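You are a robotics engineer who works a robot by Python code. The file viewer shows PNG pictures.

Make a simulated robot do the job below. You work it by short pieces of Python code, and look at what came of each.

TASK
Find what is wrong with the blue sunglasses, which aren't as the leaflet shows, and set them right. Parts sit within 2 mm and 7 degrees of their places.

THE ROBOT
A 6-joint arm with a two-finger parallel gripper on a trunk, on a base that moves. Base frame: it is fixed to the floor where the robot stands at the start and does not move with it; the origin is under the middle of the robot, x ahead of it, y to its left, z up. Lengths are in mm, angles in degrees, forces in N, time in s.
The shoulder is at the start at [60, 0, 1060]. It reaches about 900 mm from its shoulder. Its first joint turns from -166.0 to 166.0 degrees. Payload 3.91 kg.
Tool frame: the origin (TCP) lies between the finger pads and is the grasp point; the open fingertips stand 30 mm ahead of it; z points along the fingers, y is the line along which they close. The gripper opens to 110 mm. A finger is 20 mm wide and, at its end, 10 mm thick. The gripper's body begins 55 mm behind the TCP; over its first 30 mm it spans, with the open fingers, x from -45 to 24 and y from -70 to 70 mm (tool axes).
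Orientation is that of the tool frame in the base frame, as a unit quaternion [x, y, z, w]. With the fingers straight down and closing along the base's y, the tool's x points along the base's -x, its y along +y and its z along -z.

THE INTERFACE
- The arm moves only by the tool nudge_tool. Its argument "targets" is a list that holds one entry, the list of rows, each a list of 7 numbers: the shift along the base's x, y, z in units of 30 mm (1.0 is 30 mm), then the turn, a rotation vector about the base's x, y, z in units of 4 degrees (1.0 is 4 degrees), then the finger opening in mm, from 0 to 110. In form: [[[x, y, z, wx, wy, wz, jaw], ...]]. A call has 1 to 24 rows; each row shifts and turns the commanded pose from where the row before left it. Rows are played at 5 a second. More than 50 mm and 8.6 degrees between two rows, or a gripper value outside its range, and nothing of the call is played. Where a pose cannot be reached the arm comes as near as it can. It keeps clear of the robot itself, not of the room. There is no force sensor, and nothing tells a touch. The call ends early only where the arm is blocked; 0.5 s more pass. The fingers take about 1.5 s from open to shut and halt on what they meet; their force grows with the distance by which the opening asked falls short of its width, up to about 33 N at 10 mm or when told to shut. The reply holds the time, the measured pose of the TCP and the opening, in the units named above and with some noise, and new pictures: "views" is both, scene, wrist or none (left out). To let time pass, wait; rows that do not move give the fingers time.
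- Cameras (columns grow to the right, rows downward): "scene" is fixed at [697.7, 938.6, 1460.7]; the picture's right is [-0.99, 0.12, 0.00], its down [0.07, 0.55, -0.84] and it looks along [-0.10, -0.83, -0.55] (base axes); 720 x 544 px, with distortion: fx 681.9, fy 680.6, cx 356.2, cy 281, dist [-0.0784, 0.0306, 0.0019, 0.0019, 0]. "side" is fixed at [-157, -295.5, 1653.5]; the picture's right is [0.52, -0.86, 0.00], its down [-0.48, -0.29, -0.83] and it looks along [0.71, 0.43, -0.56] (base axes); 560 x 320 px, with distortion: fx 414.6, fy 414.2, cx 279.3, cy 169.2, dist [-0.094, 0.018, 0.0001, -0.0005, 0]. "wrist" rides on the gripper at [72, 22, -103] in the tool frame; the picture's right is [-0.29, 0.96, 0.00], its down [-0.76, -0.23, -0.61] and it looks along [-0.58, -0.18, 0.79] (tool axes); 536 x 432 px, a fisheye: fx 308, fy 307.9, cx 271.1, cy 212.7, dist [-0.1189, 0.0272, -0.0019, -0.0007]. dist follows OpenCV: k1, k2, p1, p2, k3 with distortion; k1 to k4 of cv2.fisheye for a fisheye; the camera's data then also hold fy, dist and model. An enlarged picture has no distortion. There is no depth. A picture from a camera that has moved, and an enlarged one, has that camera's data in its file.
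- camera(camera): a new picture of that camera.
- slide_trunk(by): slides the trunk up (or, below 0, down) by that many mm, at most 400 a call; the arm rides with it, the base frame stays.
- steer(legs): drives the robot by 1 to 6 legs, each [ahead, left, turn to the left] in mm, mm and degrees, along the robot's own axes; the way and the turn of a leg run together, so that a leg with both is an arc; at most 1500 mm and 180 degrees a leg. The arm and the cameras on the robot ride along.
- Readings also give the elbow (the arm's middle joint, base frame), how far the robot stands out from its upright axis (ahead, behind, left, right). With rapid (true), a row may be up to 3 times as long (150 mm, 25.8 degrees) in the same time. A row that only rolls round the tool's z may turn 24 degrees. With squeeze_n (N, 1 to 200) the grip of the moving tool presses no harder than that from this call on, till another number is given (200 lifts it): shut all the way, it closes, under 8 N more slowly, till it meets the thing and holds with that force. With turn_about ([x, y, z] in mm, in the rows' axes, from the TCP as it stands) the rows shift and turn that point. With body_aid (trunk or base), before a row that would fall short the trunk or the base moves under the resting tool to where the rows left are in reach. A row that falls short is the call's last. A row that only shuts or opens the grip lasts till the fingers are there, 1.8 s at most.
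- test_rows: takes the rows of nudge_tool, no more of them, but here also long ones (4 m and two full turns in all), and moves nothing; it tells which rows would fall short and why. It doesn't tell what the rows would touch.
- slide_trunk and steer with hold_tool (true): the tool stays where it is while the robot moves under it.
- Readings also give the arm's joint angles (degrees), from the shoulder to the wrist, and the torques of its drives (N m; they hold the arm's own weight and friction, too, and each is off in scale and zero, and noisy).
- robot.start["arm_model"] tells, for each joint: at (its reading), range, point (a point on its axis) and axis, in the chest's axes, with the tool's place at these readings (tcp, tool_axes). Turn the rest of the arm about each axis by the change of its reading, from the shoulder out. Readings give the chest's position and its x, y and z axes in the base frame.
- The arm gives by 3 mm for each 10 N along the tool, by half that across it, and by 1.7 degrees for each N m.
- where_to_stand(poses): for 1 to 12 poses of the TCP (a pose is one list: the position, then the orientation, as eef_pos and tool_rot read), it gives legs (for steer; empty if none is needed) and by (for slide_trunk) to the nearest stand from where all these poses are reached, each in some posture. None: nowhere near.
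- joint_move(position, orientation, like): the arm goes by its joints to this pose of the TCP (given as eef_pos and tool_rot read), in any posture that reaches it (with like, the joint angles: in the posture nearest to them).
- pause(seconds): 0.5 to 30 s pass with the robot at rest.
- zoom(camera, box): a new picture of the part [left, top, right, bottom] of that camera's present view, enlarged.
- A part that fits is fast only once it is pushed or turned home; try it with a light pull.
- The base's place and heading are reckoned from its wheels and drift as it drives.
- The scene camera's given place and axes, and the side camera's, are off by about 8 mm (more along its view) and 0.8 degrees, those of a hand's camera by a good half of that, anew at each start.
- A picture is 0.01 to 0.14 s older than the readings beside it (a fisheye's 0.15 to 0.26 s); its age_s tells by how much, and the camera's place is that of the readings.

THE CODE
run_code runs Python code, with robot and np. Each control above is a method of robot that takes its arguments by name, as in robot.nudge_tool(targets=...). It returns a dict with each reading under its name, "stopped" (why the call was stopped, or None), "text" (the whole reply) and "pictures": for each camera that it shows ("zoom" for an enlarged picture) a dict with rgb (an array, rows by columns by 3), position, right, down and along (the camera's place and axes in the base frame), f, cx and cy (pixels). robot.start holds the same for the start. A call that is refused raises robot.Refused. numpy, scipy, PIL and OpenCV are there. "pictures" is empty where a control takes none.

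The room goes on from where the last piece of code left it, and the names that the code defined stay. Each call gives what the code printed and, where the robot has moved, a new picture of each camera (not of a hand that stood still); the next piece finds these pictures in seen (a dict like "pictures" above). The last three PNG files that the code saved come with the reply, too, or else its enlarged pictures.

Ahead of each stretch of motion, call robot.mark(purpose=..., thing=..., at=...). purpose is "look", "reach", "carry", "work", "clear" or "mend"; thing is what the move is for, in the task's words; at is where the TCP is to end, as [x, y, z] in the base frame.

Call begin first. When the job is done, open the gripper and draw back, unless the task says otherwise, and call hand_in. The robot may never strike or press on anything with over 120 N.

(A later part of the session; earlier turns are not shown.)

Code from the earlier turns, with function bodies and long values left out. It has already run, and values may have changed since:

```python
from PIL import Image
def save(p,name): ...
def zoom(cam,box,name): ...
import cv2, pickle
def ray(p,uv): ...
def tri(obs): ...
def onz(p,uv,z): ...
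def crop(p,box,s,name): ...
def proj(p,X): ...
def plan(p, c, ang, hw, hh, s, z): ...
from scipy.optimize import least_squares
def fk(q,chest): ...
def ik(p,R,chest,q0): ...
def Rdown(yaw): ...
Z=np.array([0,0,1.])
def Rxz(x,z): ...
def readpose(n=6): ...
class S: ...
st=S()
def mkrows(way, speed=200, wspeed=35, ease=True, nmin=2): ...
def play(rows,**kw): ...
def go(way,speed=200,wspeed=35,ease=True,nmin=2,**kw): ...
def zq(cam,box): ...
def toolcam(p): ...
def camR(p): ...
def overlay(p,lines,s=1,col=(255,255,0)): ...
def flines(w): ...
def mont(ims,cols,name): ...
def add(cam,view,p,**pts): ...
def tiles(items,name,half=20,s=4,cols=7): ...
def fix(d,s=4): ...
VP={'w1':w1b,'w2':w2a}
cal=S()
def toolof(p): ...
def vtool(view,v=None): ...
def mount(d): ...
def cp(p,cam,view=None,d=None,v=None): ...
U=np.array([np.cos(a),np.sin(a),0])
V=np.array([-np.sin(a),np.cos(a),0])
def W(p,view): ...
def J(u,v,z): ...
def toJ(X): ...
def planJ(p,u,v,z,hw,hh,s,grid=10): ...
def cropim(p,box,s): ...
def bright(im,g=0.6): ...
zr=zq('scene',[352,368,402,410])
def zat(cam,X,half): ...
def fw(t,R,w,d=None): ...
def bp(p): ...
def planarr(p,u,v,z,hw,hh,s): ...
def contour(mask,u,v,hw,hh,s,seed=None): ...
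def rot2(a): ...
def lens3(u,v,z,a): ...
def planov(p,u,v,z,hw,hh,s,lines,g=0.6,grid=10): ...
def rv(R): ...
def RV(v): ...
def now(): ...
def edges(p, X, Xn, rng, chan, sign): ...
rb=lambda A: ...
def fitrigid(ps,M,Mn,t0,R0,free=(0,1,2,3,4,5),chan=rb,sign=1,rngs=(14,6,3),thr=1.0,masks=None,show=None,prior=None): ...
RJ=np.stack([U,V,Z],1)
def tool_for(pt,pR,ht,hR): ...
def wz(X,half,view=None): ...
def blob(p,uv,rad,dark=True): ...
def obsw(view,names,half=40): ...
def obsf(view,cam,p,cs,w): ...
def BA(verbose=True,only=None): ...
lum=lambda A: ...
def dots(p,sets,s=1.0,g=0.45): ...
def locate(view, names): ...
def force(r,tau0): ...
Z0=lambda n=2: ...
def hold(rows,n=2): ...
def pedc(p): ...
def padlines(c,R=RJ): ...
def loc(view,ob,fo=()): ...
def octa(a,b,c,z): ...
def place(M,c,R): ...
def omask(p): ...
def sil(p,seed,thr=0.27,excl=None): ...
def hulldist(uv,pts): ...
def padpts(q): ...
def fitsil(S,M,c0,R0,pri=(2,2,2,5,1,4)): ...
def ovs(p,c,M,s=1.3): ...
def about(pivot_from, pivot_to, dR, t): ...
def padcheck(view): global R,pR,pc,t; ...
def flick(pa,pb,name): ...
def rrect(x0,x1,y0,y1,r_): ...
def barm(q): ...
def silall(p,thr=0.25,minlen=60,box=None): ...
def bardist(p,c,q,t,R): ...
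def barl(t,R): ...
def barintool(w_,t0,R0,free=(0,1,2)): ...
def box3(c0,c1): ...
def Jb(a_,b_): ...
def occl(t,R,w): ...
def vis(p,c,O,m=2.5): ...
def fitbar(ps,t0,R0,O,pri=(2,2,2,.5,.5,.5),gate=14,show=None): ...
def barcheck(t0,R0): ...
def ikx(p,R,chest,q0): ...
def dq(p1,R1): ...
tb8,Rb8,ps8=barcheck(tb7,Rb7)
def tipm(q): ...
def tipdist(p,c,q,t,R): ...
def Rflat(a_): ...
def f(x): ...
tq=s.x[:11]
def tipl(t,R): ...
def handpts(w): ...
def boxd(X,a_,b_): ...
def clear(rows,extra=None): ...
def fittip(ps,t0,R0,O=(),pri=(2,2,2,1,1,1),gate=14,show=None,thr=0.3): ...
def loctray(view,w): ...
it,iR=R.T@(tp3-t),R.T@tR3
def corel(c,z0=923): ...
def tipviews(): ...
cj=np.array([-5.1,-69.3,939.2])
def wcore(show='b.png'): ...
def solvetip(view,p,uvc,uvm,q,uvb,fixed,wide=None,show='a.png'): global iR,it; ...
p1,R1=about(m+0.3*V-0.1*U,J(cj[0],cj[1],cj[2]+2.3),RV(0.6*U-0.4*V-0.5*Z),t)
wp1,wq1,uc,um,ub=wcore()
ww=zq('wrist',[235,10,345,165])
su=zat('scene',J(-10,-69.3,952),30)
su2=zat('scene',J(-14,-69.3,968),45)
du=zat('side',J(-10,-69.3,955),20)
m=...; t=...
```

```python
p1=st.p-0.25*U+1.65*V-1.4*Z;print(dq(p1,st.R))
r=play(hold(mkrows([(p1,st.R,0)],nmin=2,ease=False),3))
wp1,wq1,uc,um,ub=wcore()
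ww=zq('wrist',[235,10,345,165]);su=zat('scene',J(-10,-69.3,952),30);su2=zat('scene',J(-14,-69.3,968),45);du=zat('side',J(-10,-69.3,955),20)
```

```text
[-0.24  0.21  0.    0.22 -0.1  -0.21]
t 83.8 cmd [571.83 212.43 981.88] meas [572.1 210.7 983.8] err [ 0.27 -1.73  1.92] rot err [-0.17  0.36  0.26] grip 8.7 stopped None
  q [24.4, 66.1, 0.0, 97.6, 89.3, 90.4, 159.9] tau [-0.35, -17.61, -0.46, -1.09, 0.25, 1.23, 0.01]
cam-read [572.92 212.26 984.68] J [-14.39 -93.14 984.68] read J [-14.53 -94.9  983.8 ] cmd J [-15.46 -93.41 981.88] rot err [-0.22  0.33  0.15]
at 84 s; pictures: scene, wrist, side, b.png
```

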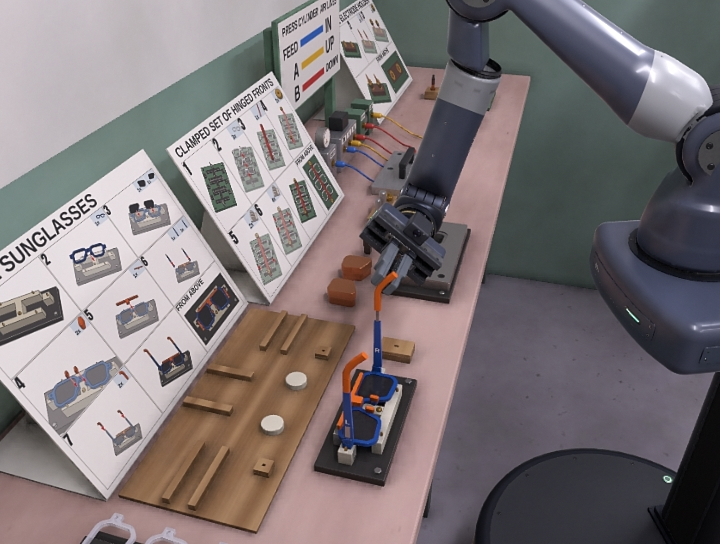

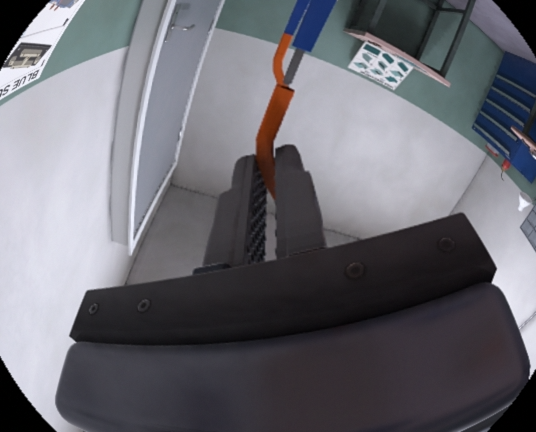

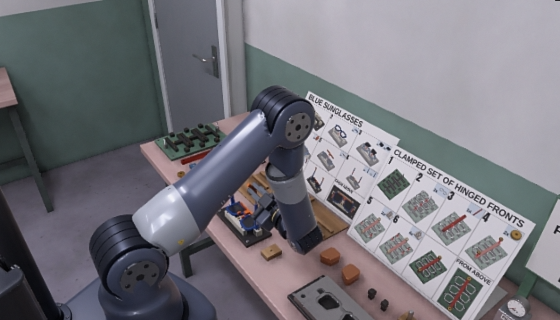

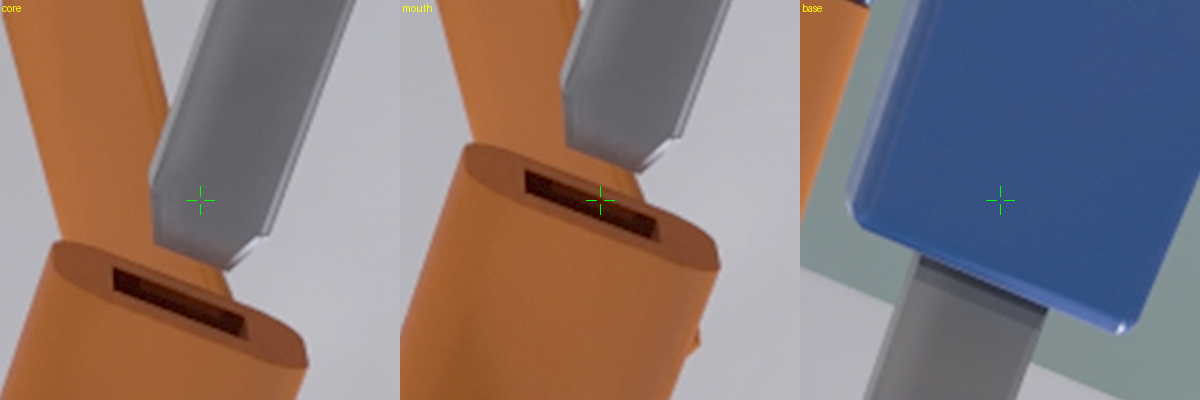

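```python
t,R,m,mR=solvetip('ww',wp1,uc+np.array([-7,56])/2,um+np.array([-9,4])/2,wq1,ub+np.array([-17,81])/2,[cp(su,'scene'),cp(su2,'scene'),cp(du,'side')],ww)
```

```text
x [-0.28 -2.43 -1.97 -0.01  0.11  0.01  0.03  0.01  0.06 -0.39 -0.28 -0.01] res [-0.3  0.1  0.2  0.1  0.8 -0.5] [282, 244, 28]
mouth [ -5.24 -68.71 940.68] core [ -5.1 -69.3 939.2] off [-0.14  0.59  1.48] att u,v,z [-0.47  0.11  0.59]
at 84 s; pictures: a.png
```

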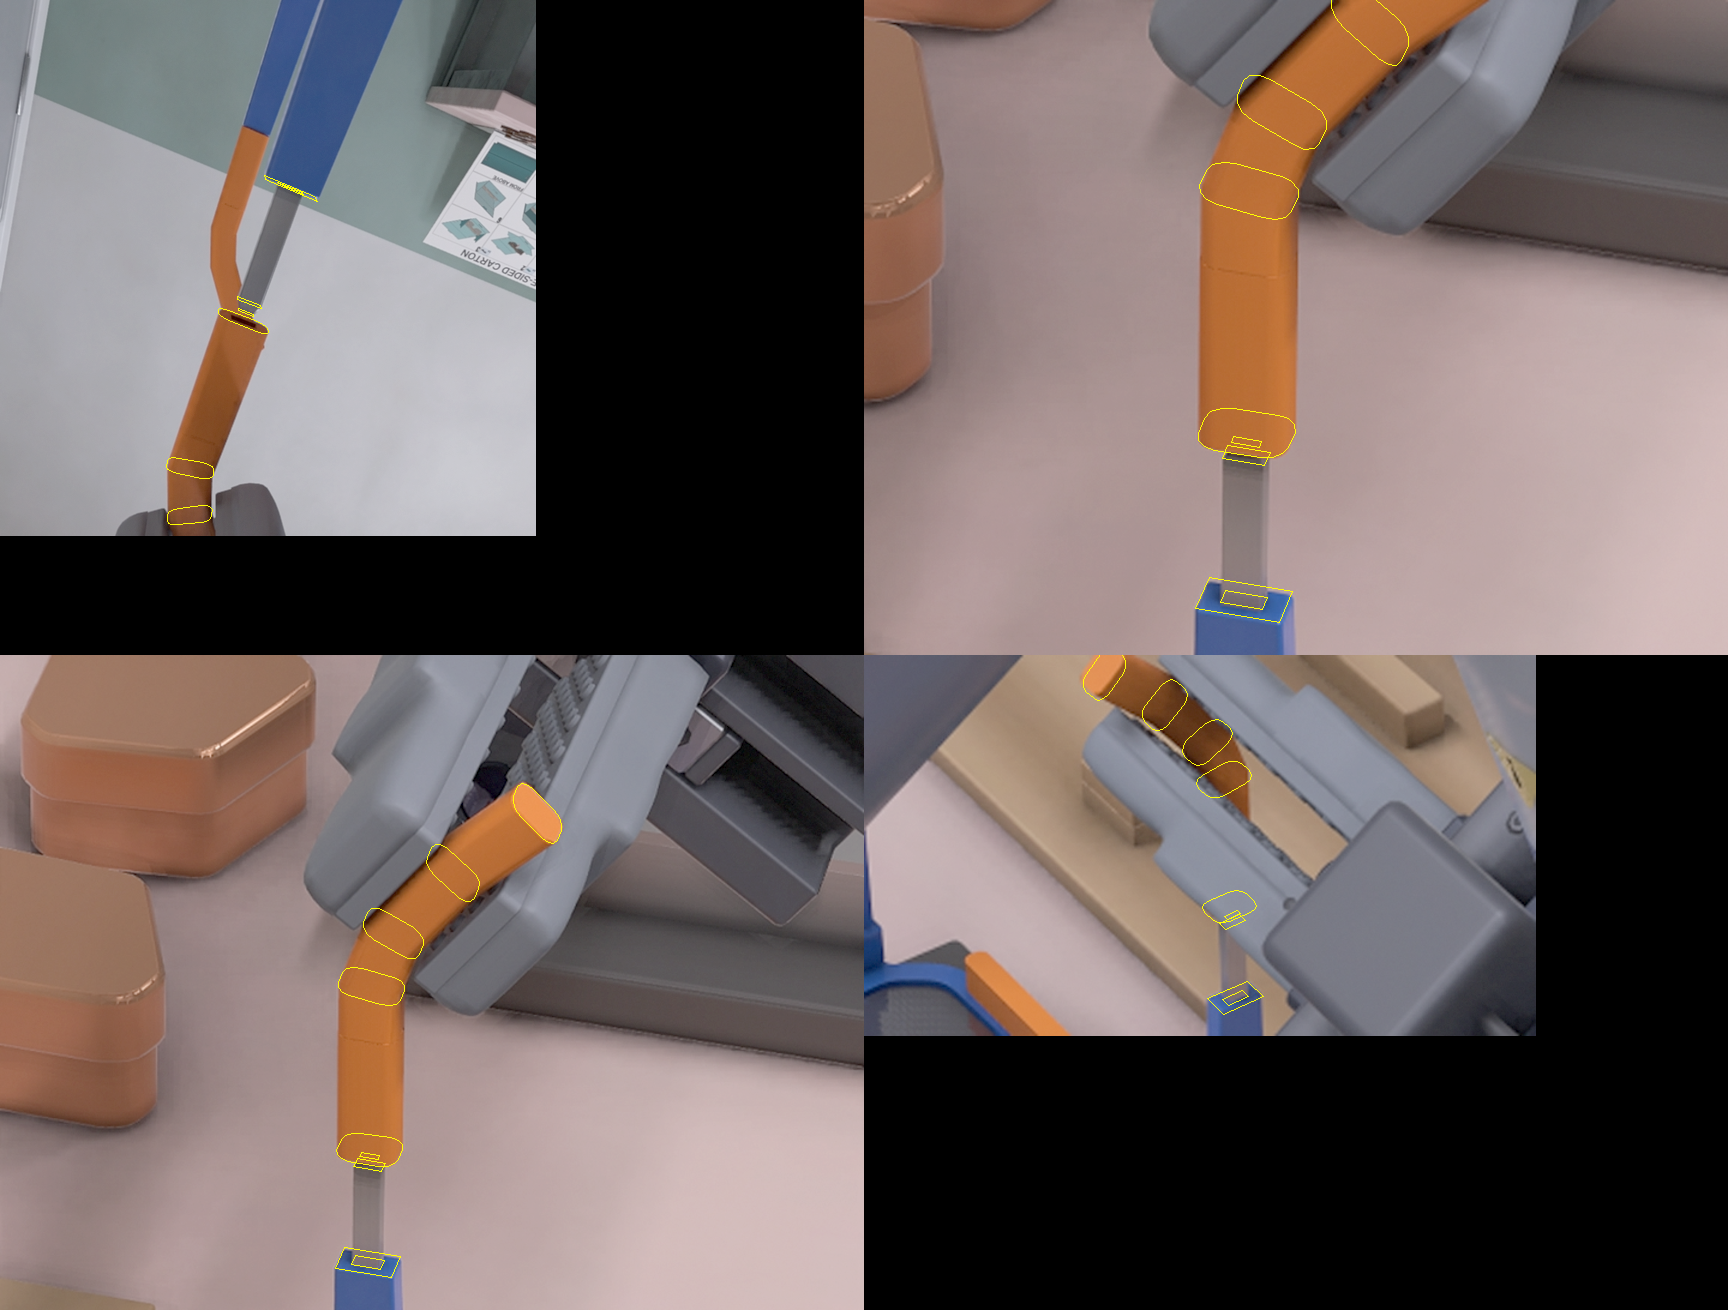

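```python
robot.mark(purpose='work',thing='right temple tip of the blue sunglasses',at=list(map(float,J(-13.3,-96.4,963))))
tau0=np.array(st.r['joint torques']);sA=zat('scene',J(-5,-50,890),70)
r=play(hold(mkrows([(st.p-0.25*V+0.1*U-5.5*Z,st.R,0)],speed=9,ease=False),2));print(force(r,tau0))
t,R=now();wv=wz(J(*cj),30);su=zat('scene',J(-10,-69.3,945),30);sB=zat('scene',J(-5,-50,890),70)
mont([bright(Image.fromarray(wv['rgb'])),bright(overlay(cp(su,'scene'),corel(cj,921.3)))],2,'a.png');flick(sA,sB,'b.png')
```

```text
t 85.1 cmd [571.82 212.16 976.38] meas [572.  211.6 978.3] err [ 0.18 -0.56  1.92] rot err [-0.17  0.36  0.26] grip 8.7 stopped None
  q [24.4, 66.9, 0.0, 97.2, 89.3, 90.4, 159.5] tau [-0.5, -17.83, -0.5, -0.92, 0.26, 1.2, 0.01]
[ 0.3 -0.2 -0.5]
cam-read [573.31 211.23 978.79] J [-13.63 -93.94 978.79] read J [-14.98 -94.11 978.3 ] cmd J [-15.36 -93.66 976.38] rot err [-0.22  0.27  0.33]
at 85 s; pictures: scene, wrist, side, a.png, b.png
```

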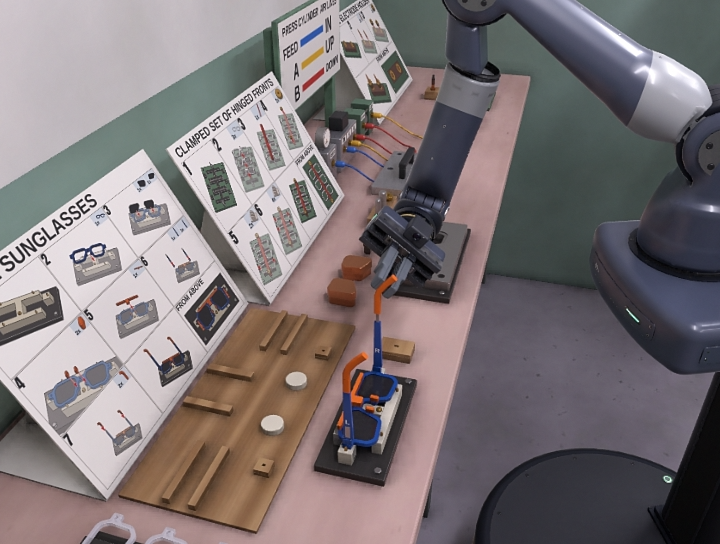

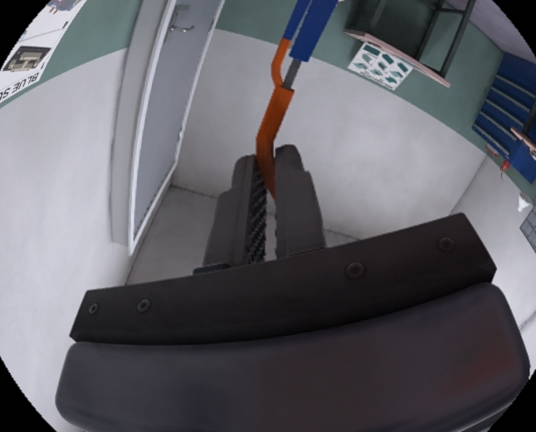

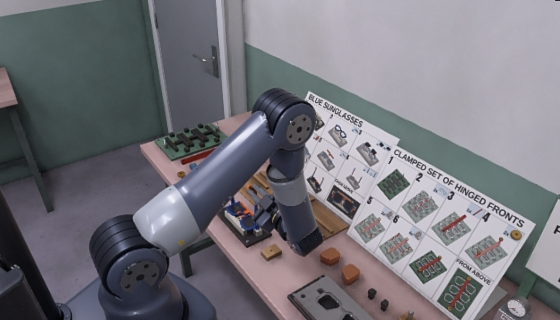

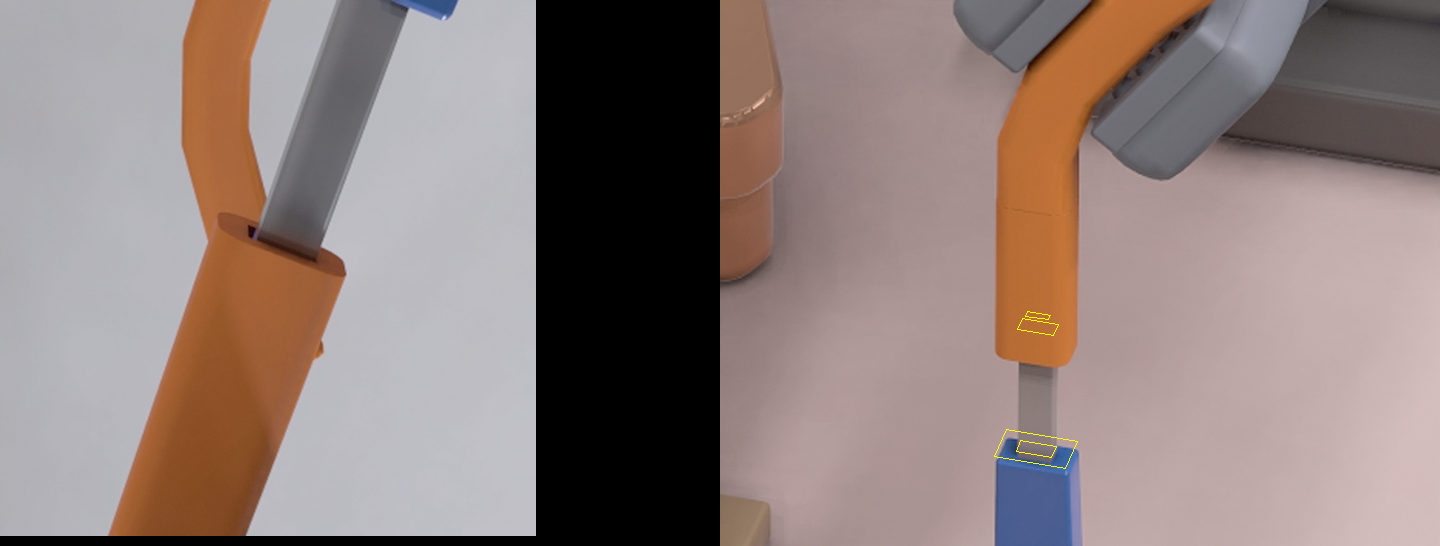

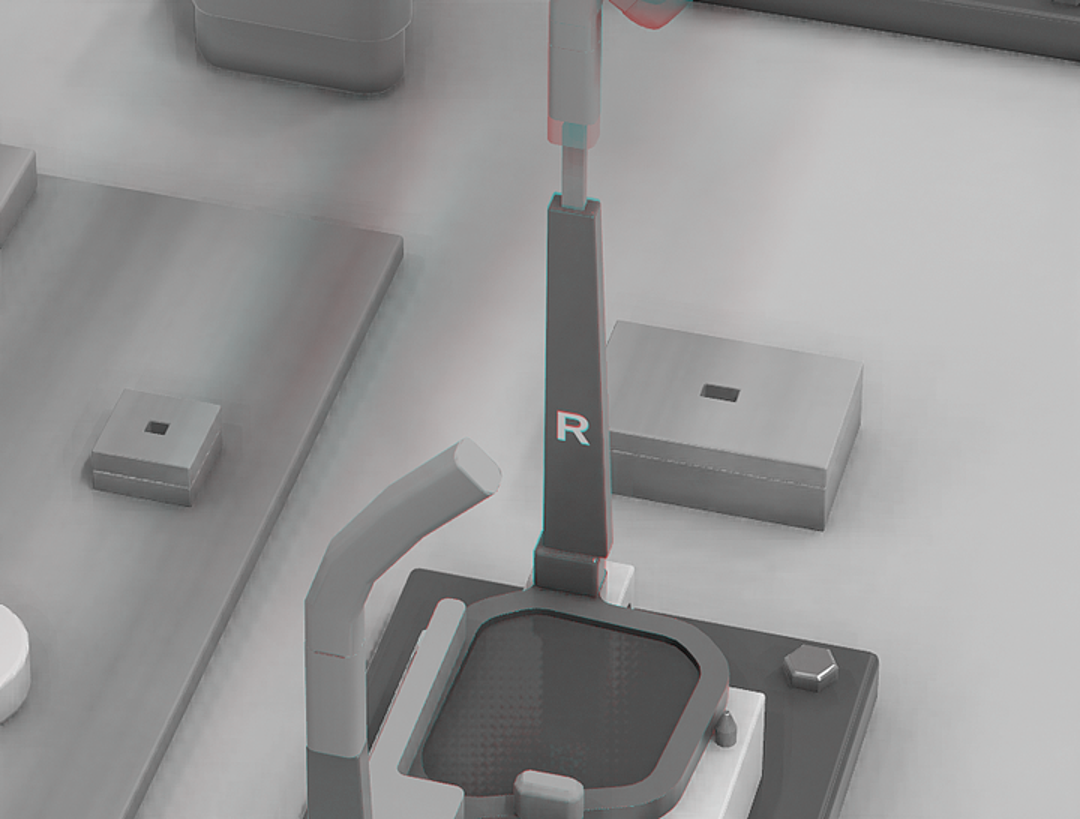

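```python
r=play(hold(mkrows([(st.p-0.3*V-0.1*U-14.3*Z,st.R,0)],speed=14,ease=False),2));print(force(r,tau0))
t,R=now();wv=wz(J(cj[0],cj[1],925),28);su=zat('scene',J(-10,-69.3,935),30);sB=zat('scene',J(-5,-50,890),70)
mont([bright(Image.fromarray(wv['rgb'])),bright(overlay(cp(su,'scene'),corel(cj,921.3)[3:]))],2,'a.png');flick(sA,sB,'b.png')
```

```text
t 86.8 cmd [571.61 211.93 962.08] meas [572.2 208.4 964.9] err [ 0.59 -3.53  2.82] rot err [0.01 0.13 0.15] grip 8.7 stopped None
  q [24.5, 69.3, 0.0, 95.9, 89.2, 90.7, 158.3] tau [-0.71, -16.13, -0.44, -0.68, 0.01, 0.04, 0.03]
[ 0.  -0.9  4.3]
cam-read [572.81 208.89 966.31] J [-13.17 -96.29 966.31] read J [-13.54 -96.98 964.9 ] cmd J [-15.46 -93.96 962.08] rot err [0.04 0.14 0.29]
at 87 s; pictures: scene, wrist, side, a.png, b.png
```

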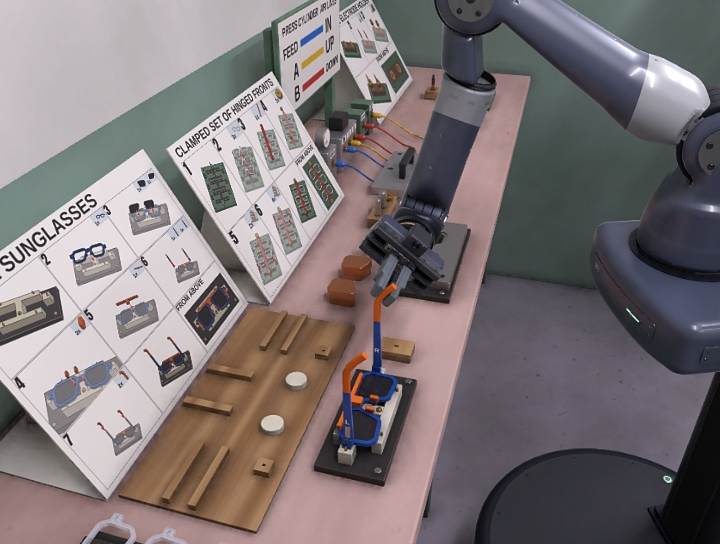

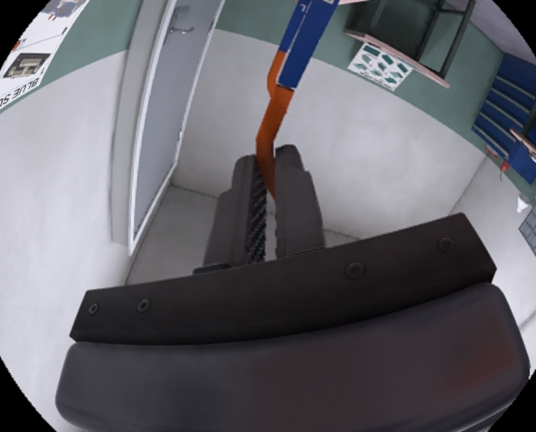

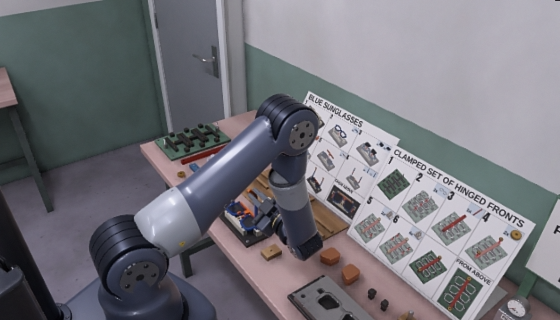

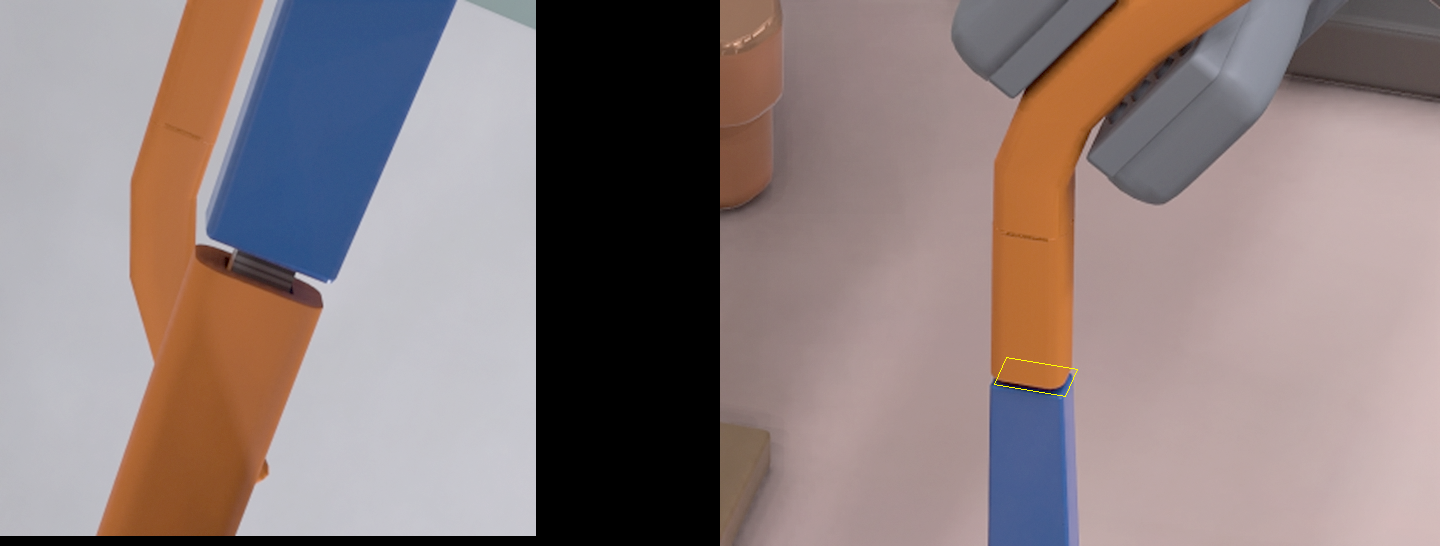

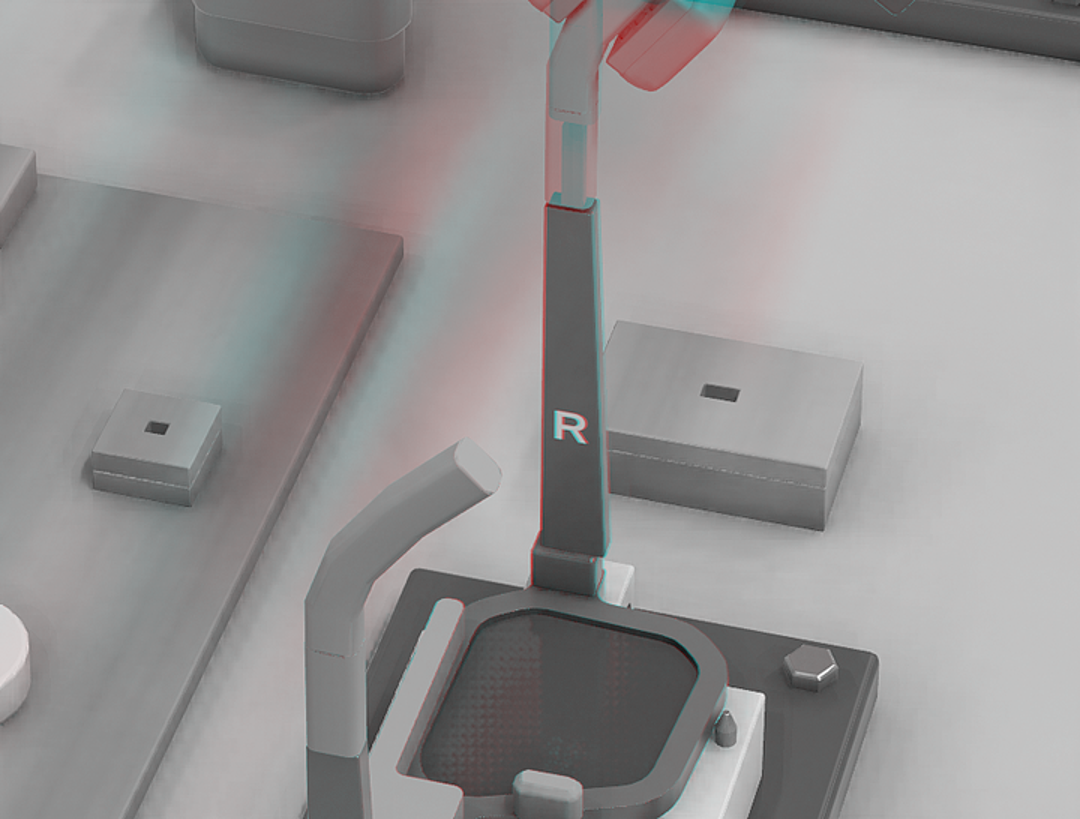

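```python
pre=st.p.copy()
r=play(hold(mkrows([(st.p-0.3*V-0.2*U-4*Z,st.R,0)],speed=8,ease=False),2));print(force(r,tau0))
t,R=now();wv=wz(J(cj[0],cj[1],925),28);su=zat('scene',J(-10,-69.3,935),30);sB=zat('scene',J(-5,-50,890),70)
mont([bright(Image.fromarray(wv['rgb'])),bright(overlay(cp(su,'scene'),corel(cj,921.3)[3:]))],2,'a.png');flick(sA,sB,'b.png')
```

```text
t 87.9 cmd [571.31 211.73 958.08] meas [571.6 209.4 963.3] err [ 0.29 -2.33  5.22] rot err [ 0.21 -0.32  0.2 ] grip 8.7 stopped None
  q [24.6, 69.8, 0.0, 95.6, 89.3, 91.1, 157.9] tau [-0.6, -13.62, -0.4, -0.18, -0.37, -1.32, 0.08]
[ 0.4 -0.5 10.8]
cam-read [571.7  209.04 963.99] J [-14.25 -96.58 963.99] read J [-14.48 -96.29 963.3 ] cmd J [-15.66 -94.26 958.08] rot err [ 0.31 -0.15  0.27]
at 88 s; pictures: scene, wrist, side, a.png, b.png
```

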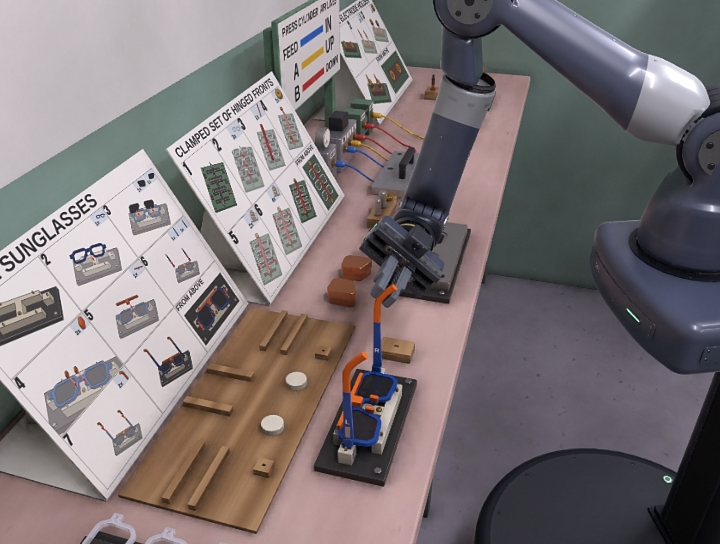

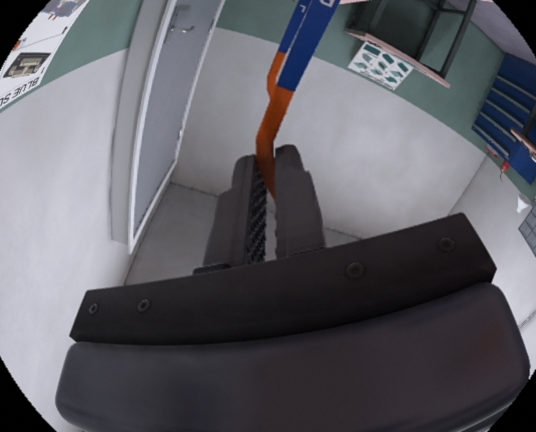

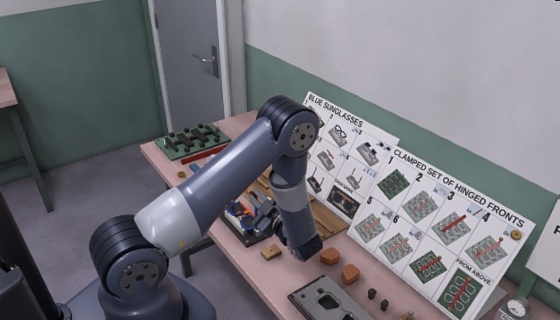

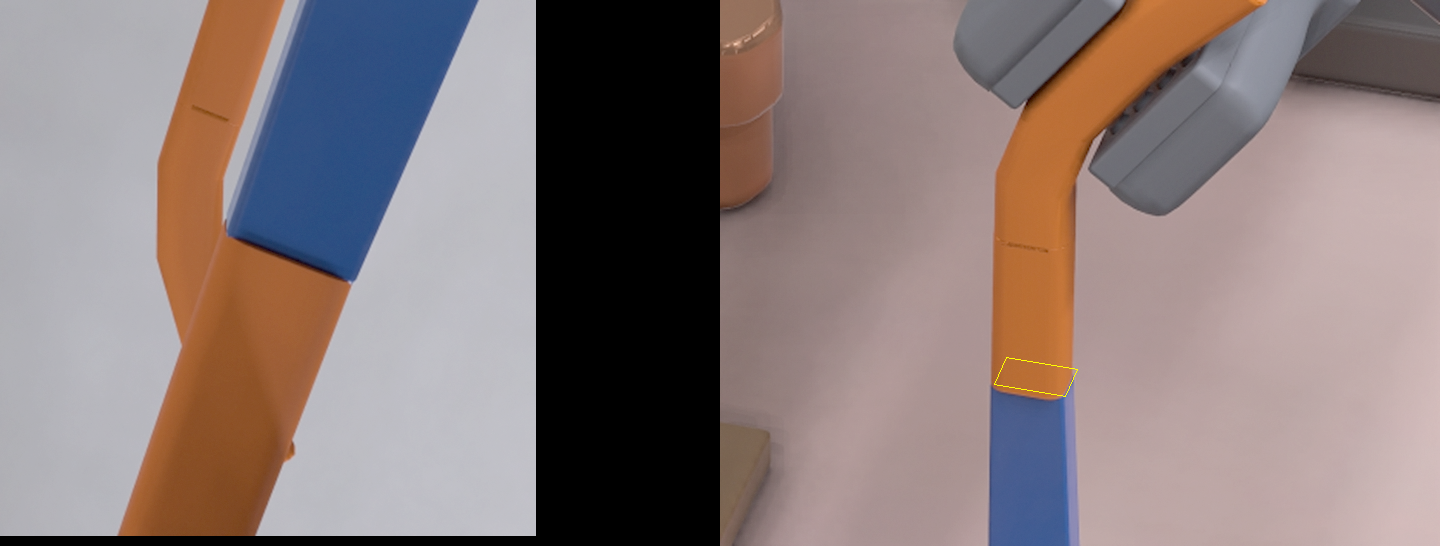

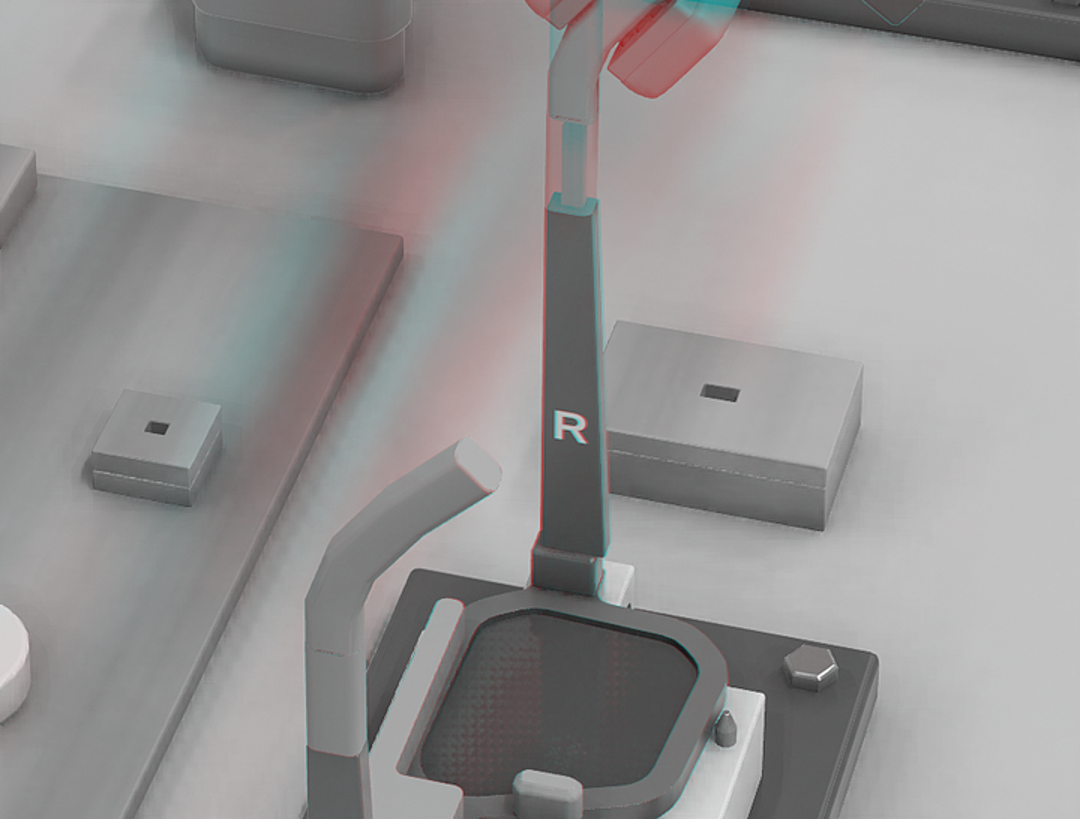

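```python
sA=sB
r=play(hold(mkrows([(pre+2.6*Z-0.4*V,st.R,0)],speed=12,ease=False),2));print(force(r,tau0))
wv=wz(J(cj[0],cj[1],925),28);sB=zat('scene',J(-5,-50,890),70)
bright(Image.fromarray(wv['rgb'])).save('a.png');flick(sA,sB,'b.png')
```

```text
t 89.2 cmd [571.46 211.56 964.68] meas [571.8 209.8 966.7] err [ 0.34 -1.76  2.02] rot err [-0.11  0.45  0.14] grip 8.7 stopped None
  q [24.5, 68.8, 0.0, 96.3, 89.2, 90.4, 158.5] tau [-0.75, -18.02, -0.44, -0.78, 0.31, 1.24, -0.03]
[ 0.6 -0.8 -1. ]
at 89 s; pictures: scene, wrist, side, a.png, b.png
```

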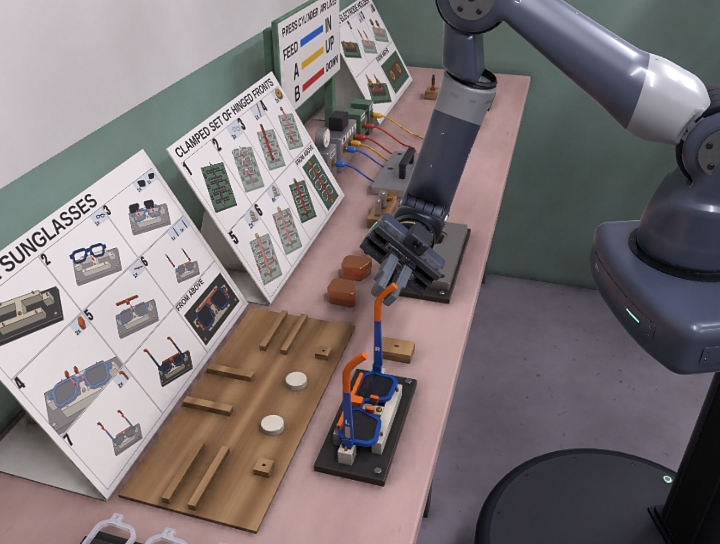

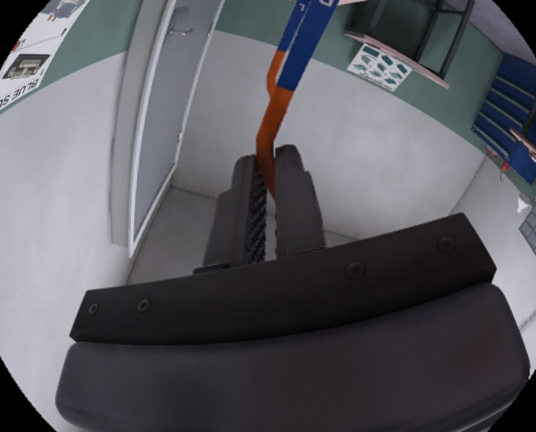

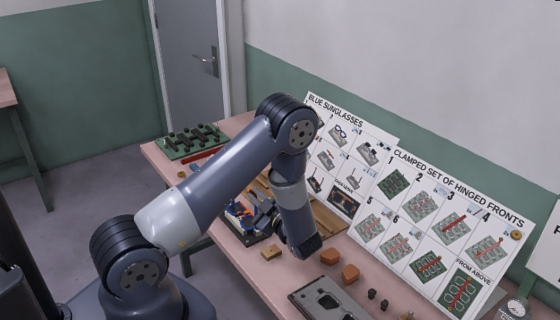

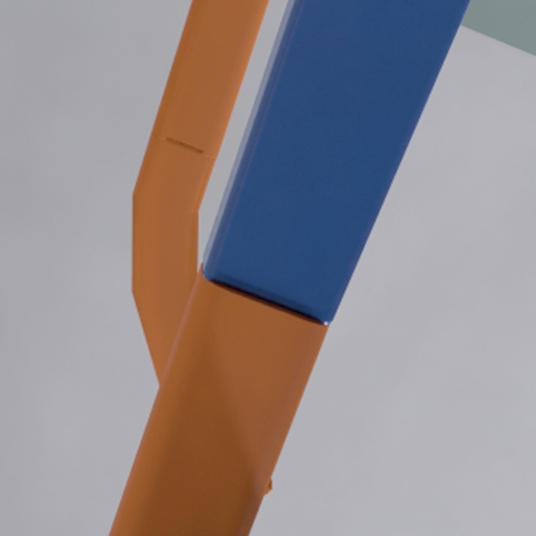

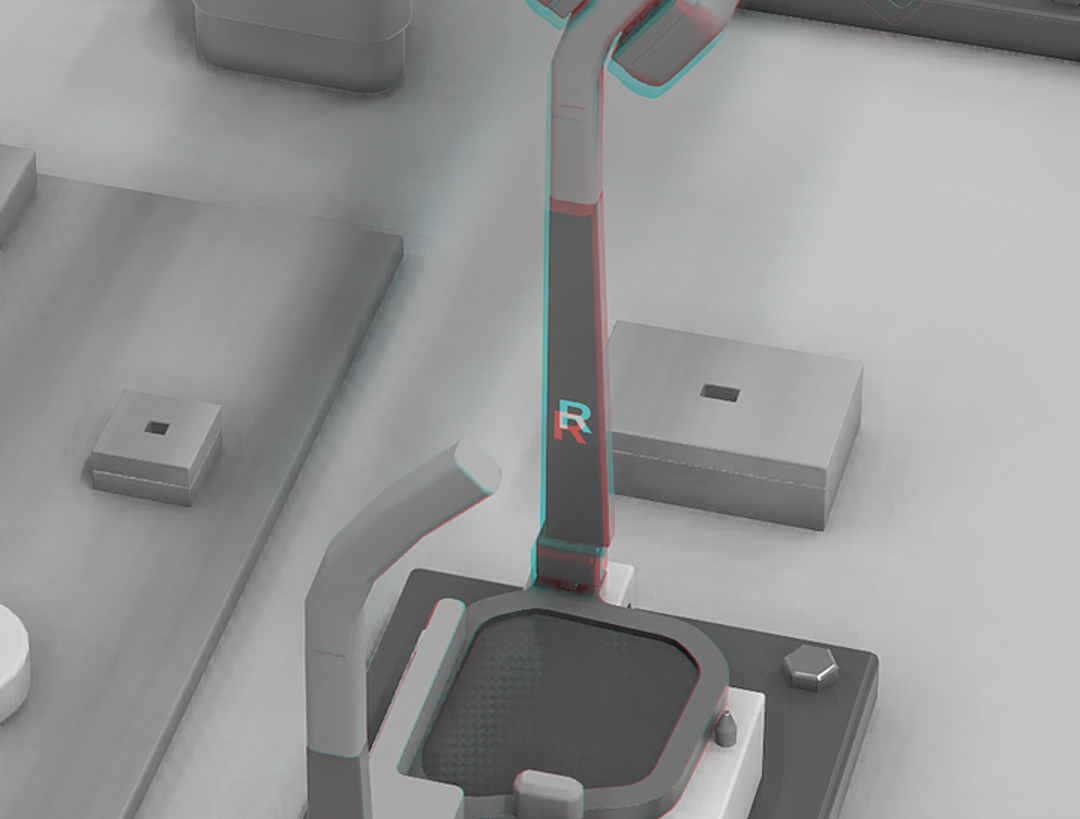

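```python
sf1=zat('scene',J(-5,-69,843),16);df1=zat('side',J(-5,-69,843),12);sf2=zat('scene',J(-5,69,843),16)
mont([bright(Image.fromarray(p['rgb']),0.5) for p in (sf1,sf2,df1)],2,'a.png')
t,R=now();print(toJ(t+R@it))
```

```text
cam-read [573.05 211.39 967.61] J [-13.93 -93.89 967.61] read J [-14.45 -95.84 966.7 ] cmd J [-15.46 -94.36 964.68] rot err [-0.25  0.41  0.13]
[ -5.73 -68.05 925.15]
at 89 s; pictures: a.png
```

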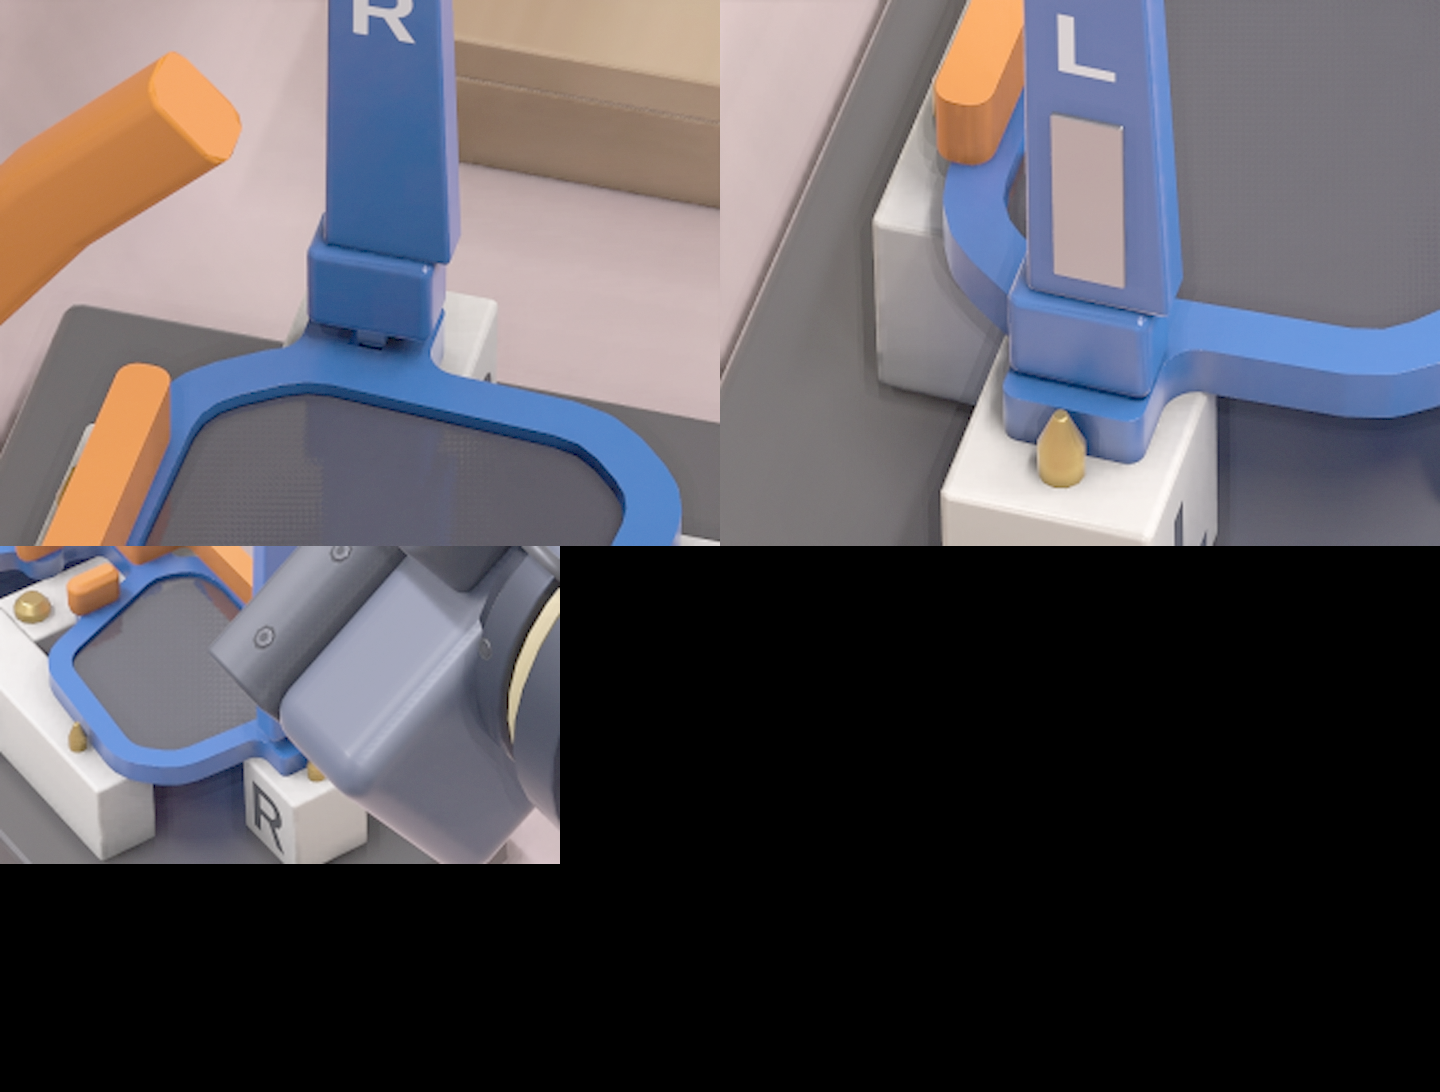

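```python
sf1=zat('scene',J(-5,-69,839),9)
def warp(p,q):
    # picture p redrawn in the framing of q (same camera place)
    k=q['f']/p['f'];M=np.float32([[k,0,q['cx']-k*p['cx']],[0,k,q['cy']-k*p['cy']]]);o=dict(q);o['rgb']=cv2.warpAffine(p['rgb'],M,q['rgb'].shape[1::-1],flags=cv2.INTER_CUBIC);return o
mont([bright(Image.fromarray(p['rgb']),0.45) for p in (sf1,warp(sA,sf1),warp(zr,sf1),warp(ps8[0],sf1))],2,'a.png')
print(sf1['f']/np.linalg.norm(sf1['position']-J(-5,-69,839)))
c=cp(sf1,'scene');o=J(-5,-69,837);print([(proj(c,o+d)-proj(c,o)).round(1) for d in (U,V,Z)])
```

```text
10.717893006128998
[array([[-10.4,  -1.9]]), array([[-2.8,  6.8]]), array([[ 0.1, -8.3]])]
at 89 s; pictures: a.png
```

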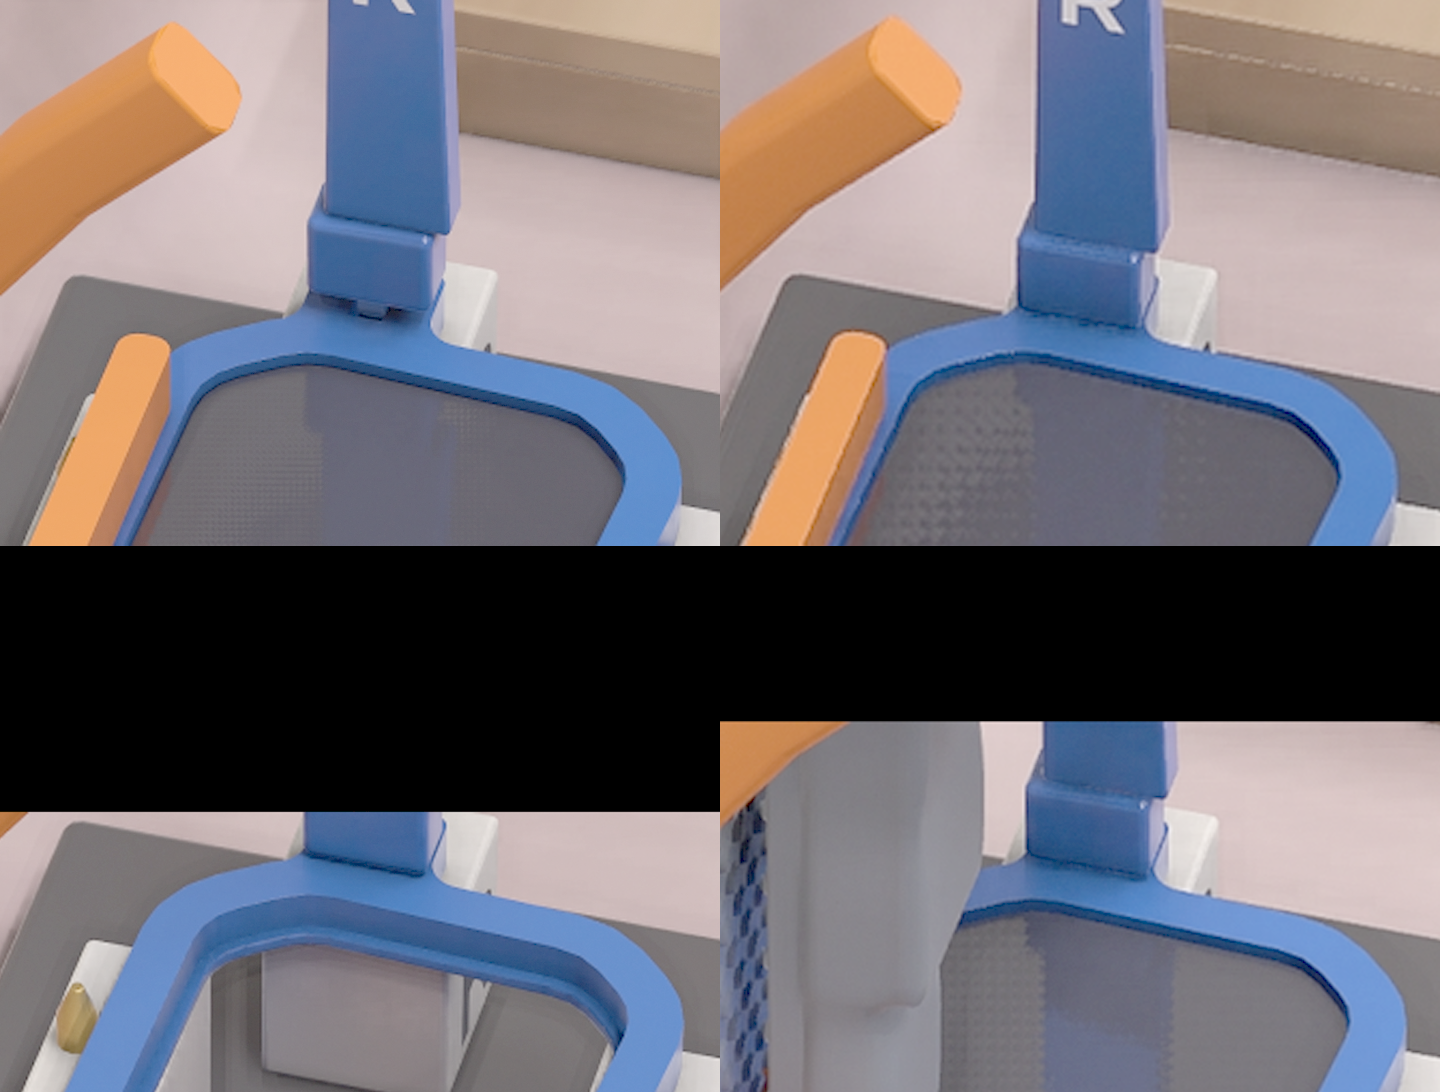

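```python
mont([bright(cropim(p,(285,230,465,370),5),0.45) for p in (sf1,warp(zr,sf1))],2,'c.png')
```

```text
at 89 s; pictures: c.png
```

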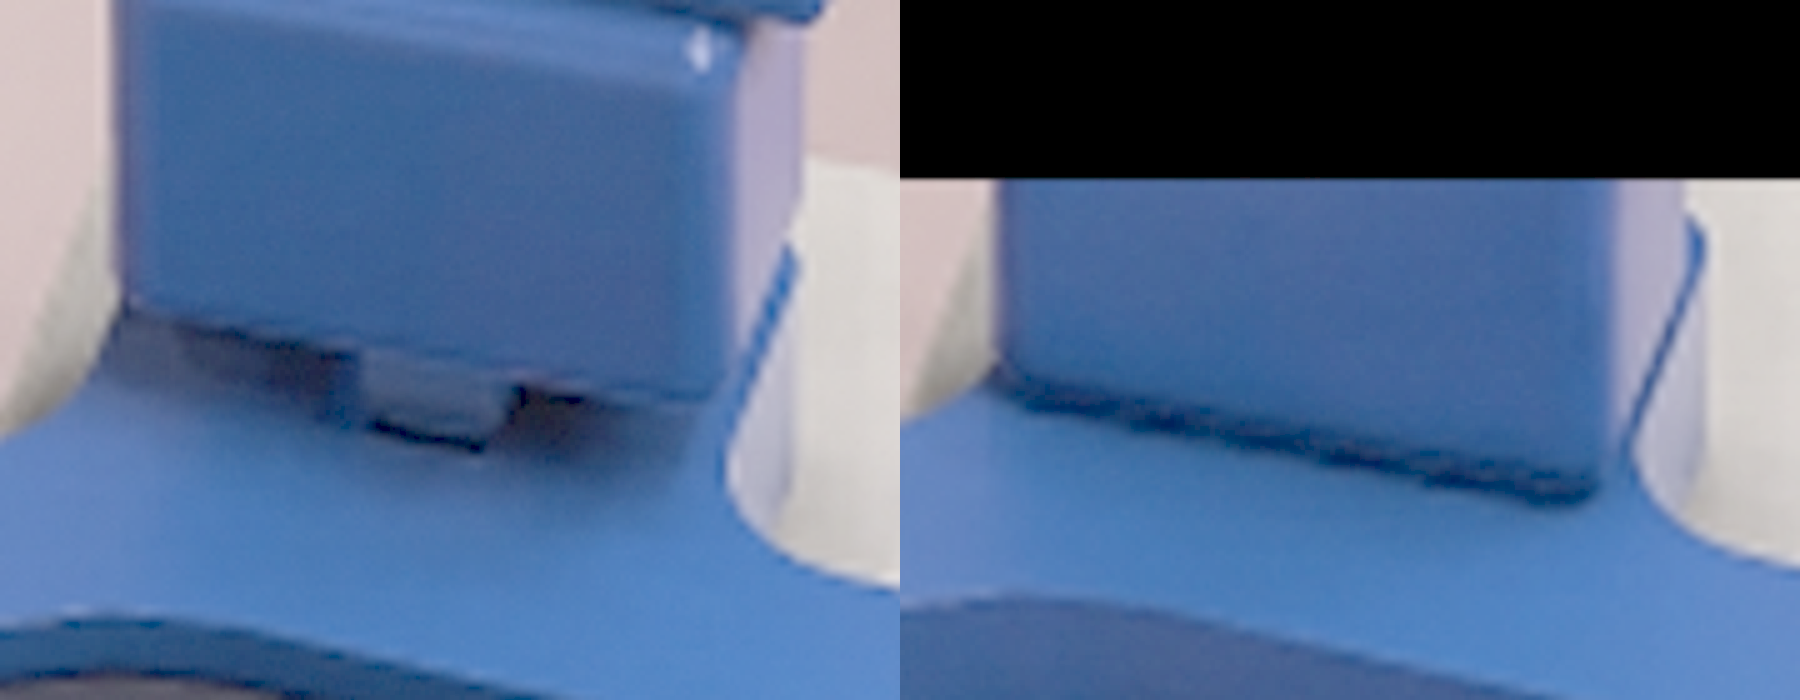

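```python
print(st.p, toJ(st.p))
print(st.r.keys())
p1=zat('scene',J(-5,-69,839),9)
```

```text
[571.45729367 211.55964933 964.6839107 ] [-15.46 -94.36 964.68]
dict_keys(['stopped', 'text', 'time_s', 'eef_pos', 'tool_rot', 'grip_width', 'joint angles', 'joint torques', 'elbow', "joints allow a turn about the tool's z of", 'trunk travel left (down, up)', 'robot x, y, heading', 'stands out', 'chest position', 'chest axes', 'pictures'])
at 89 s; pictures: 428_zoom.png
```

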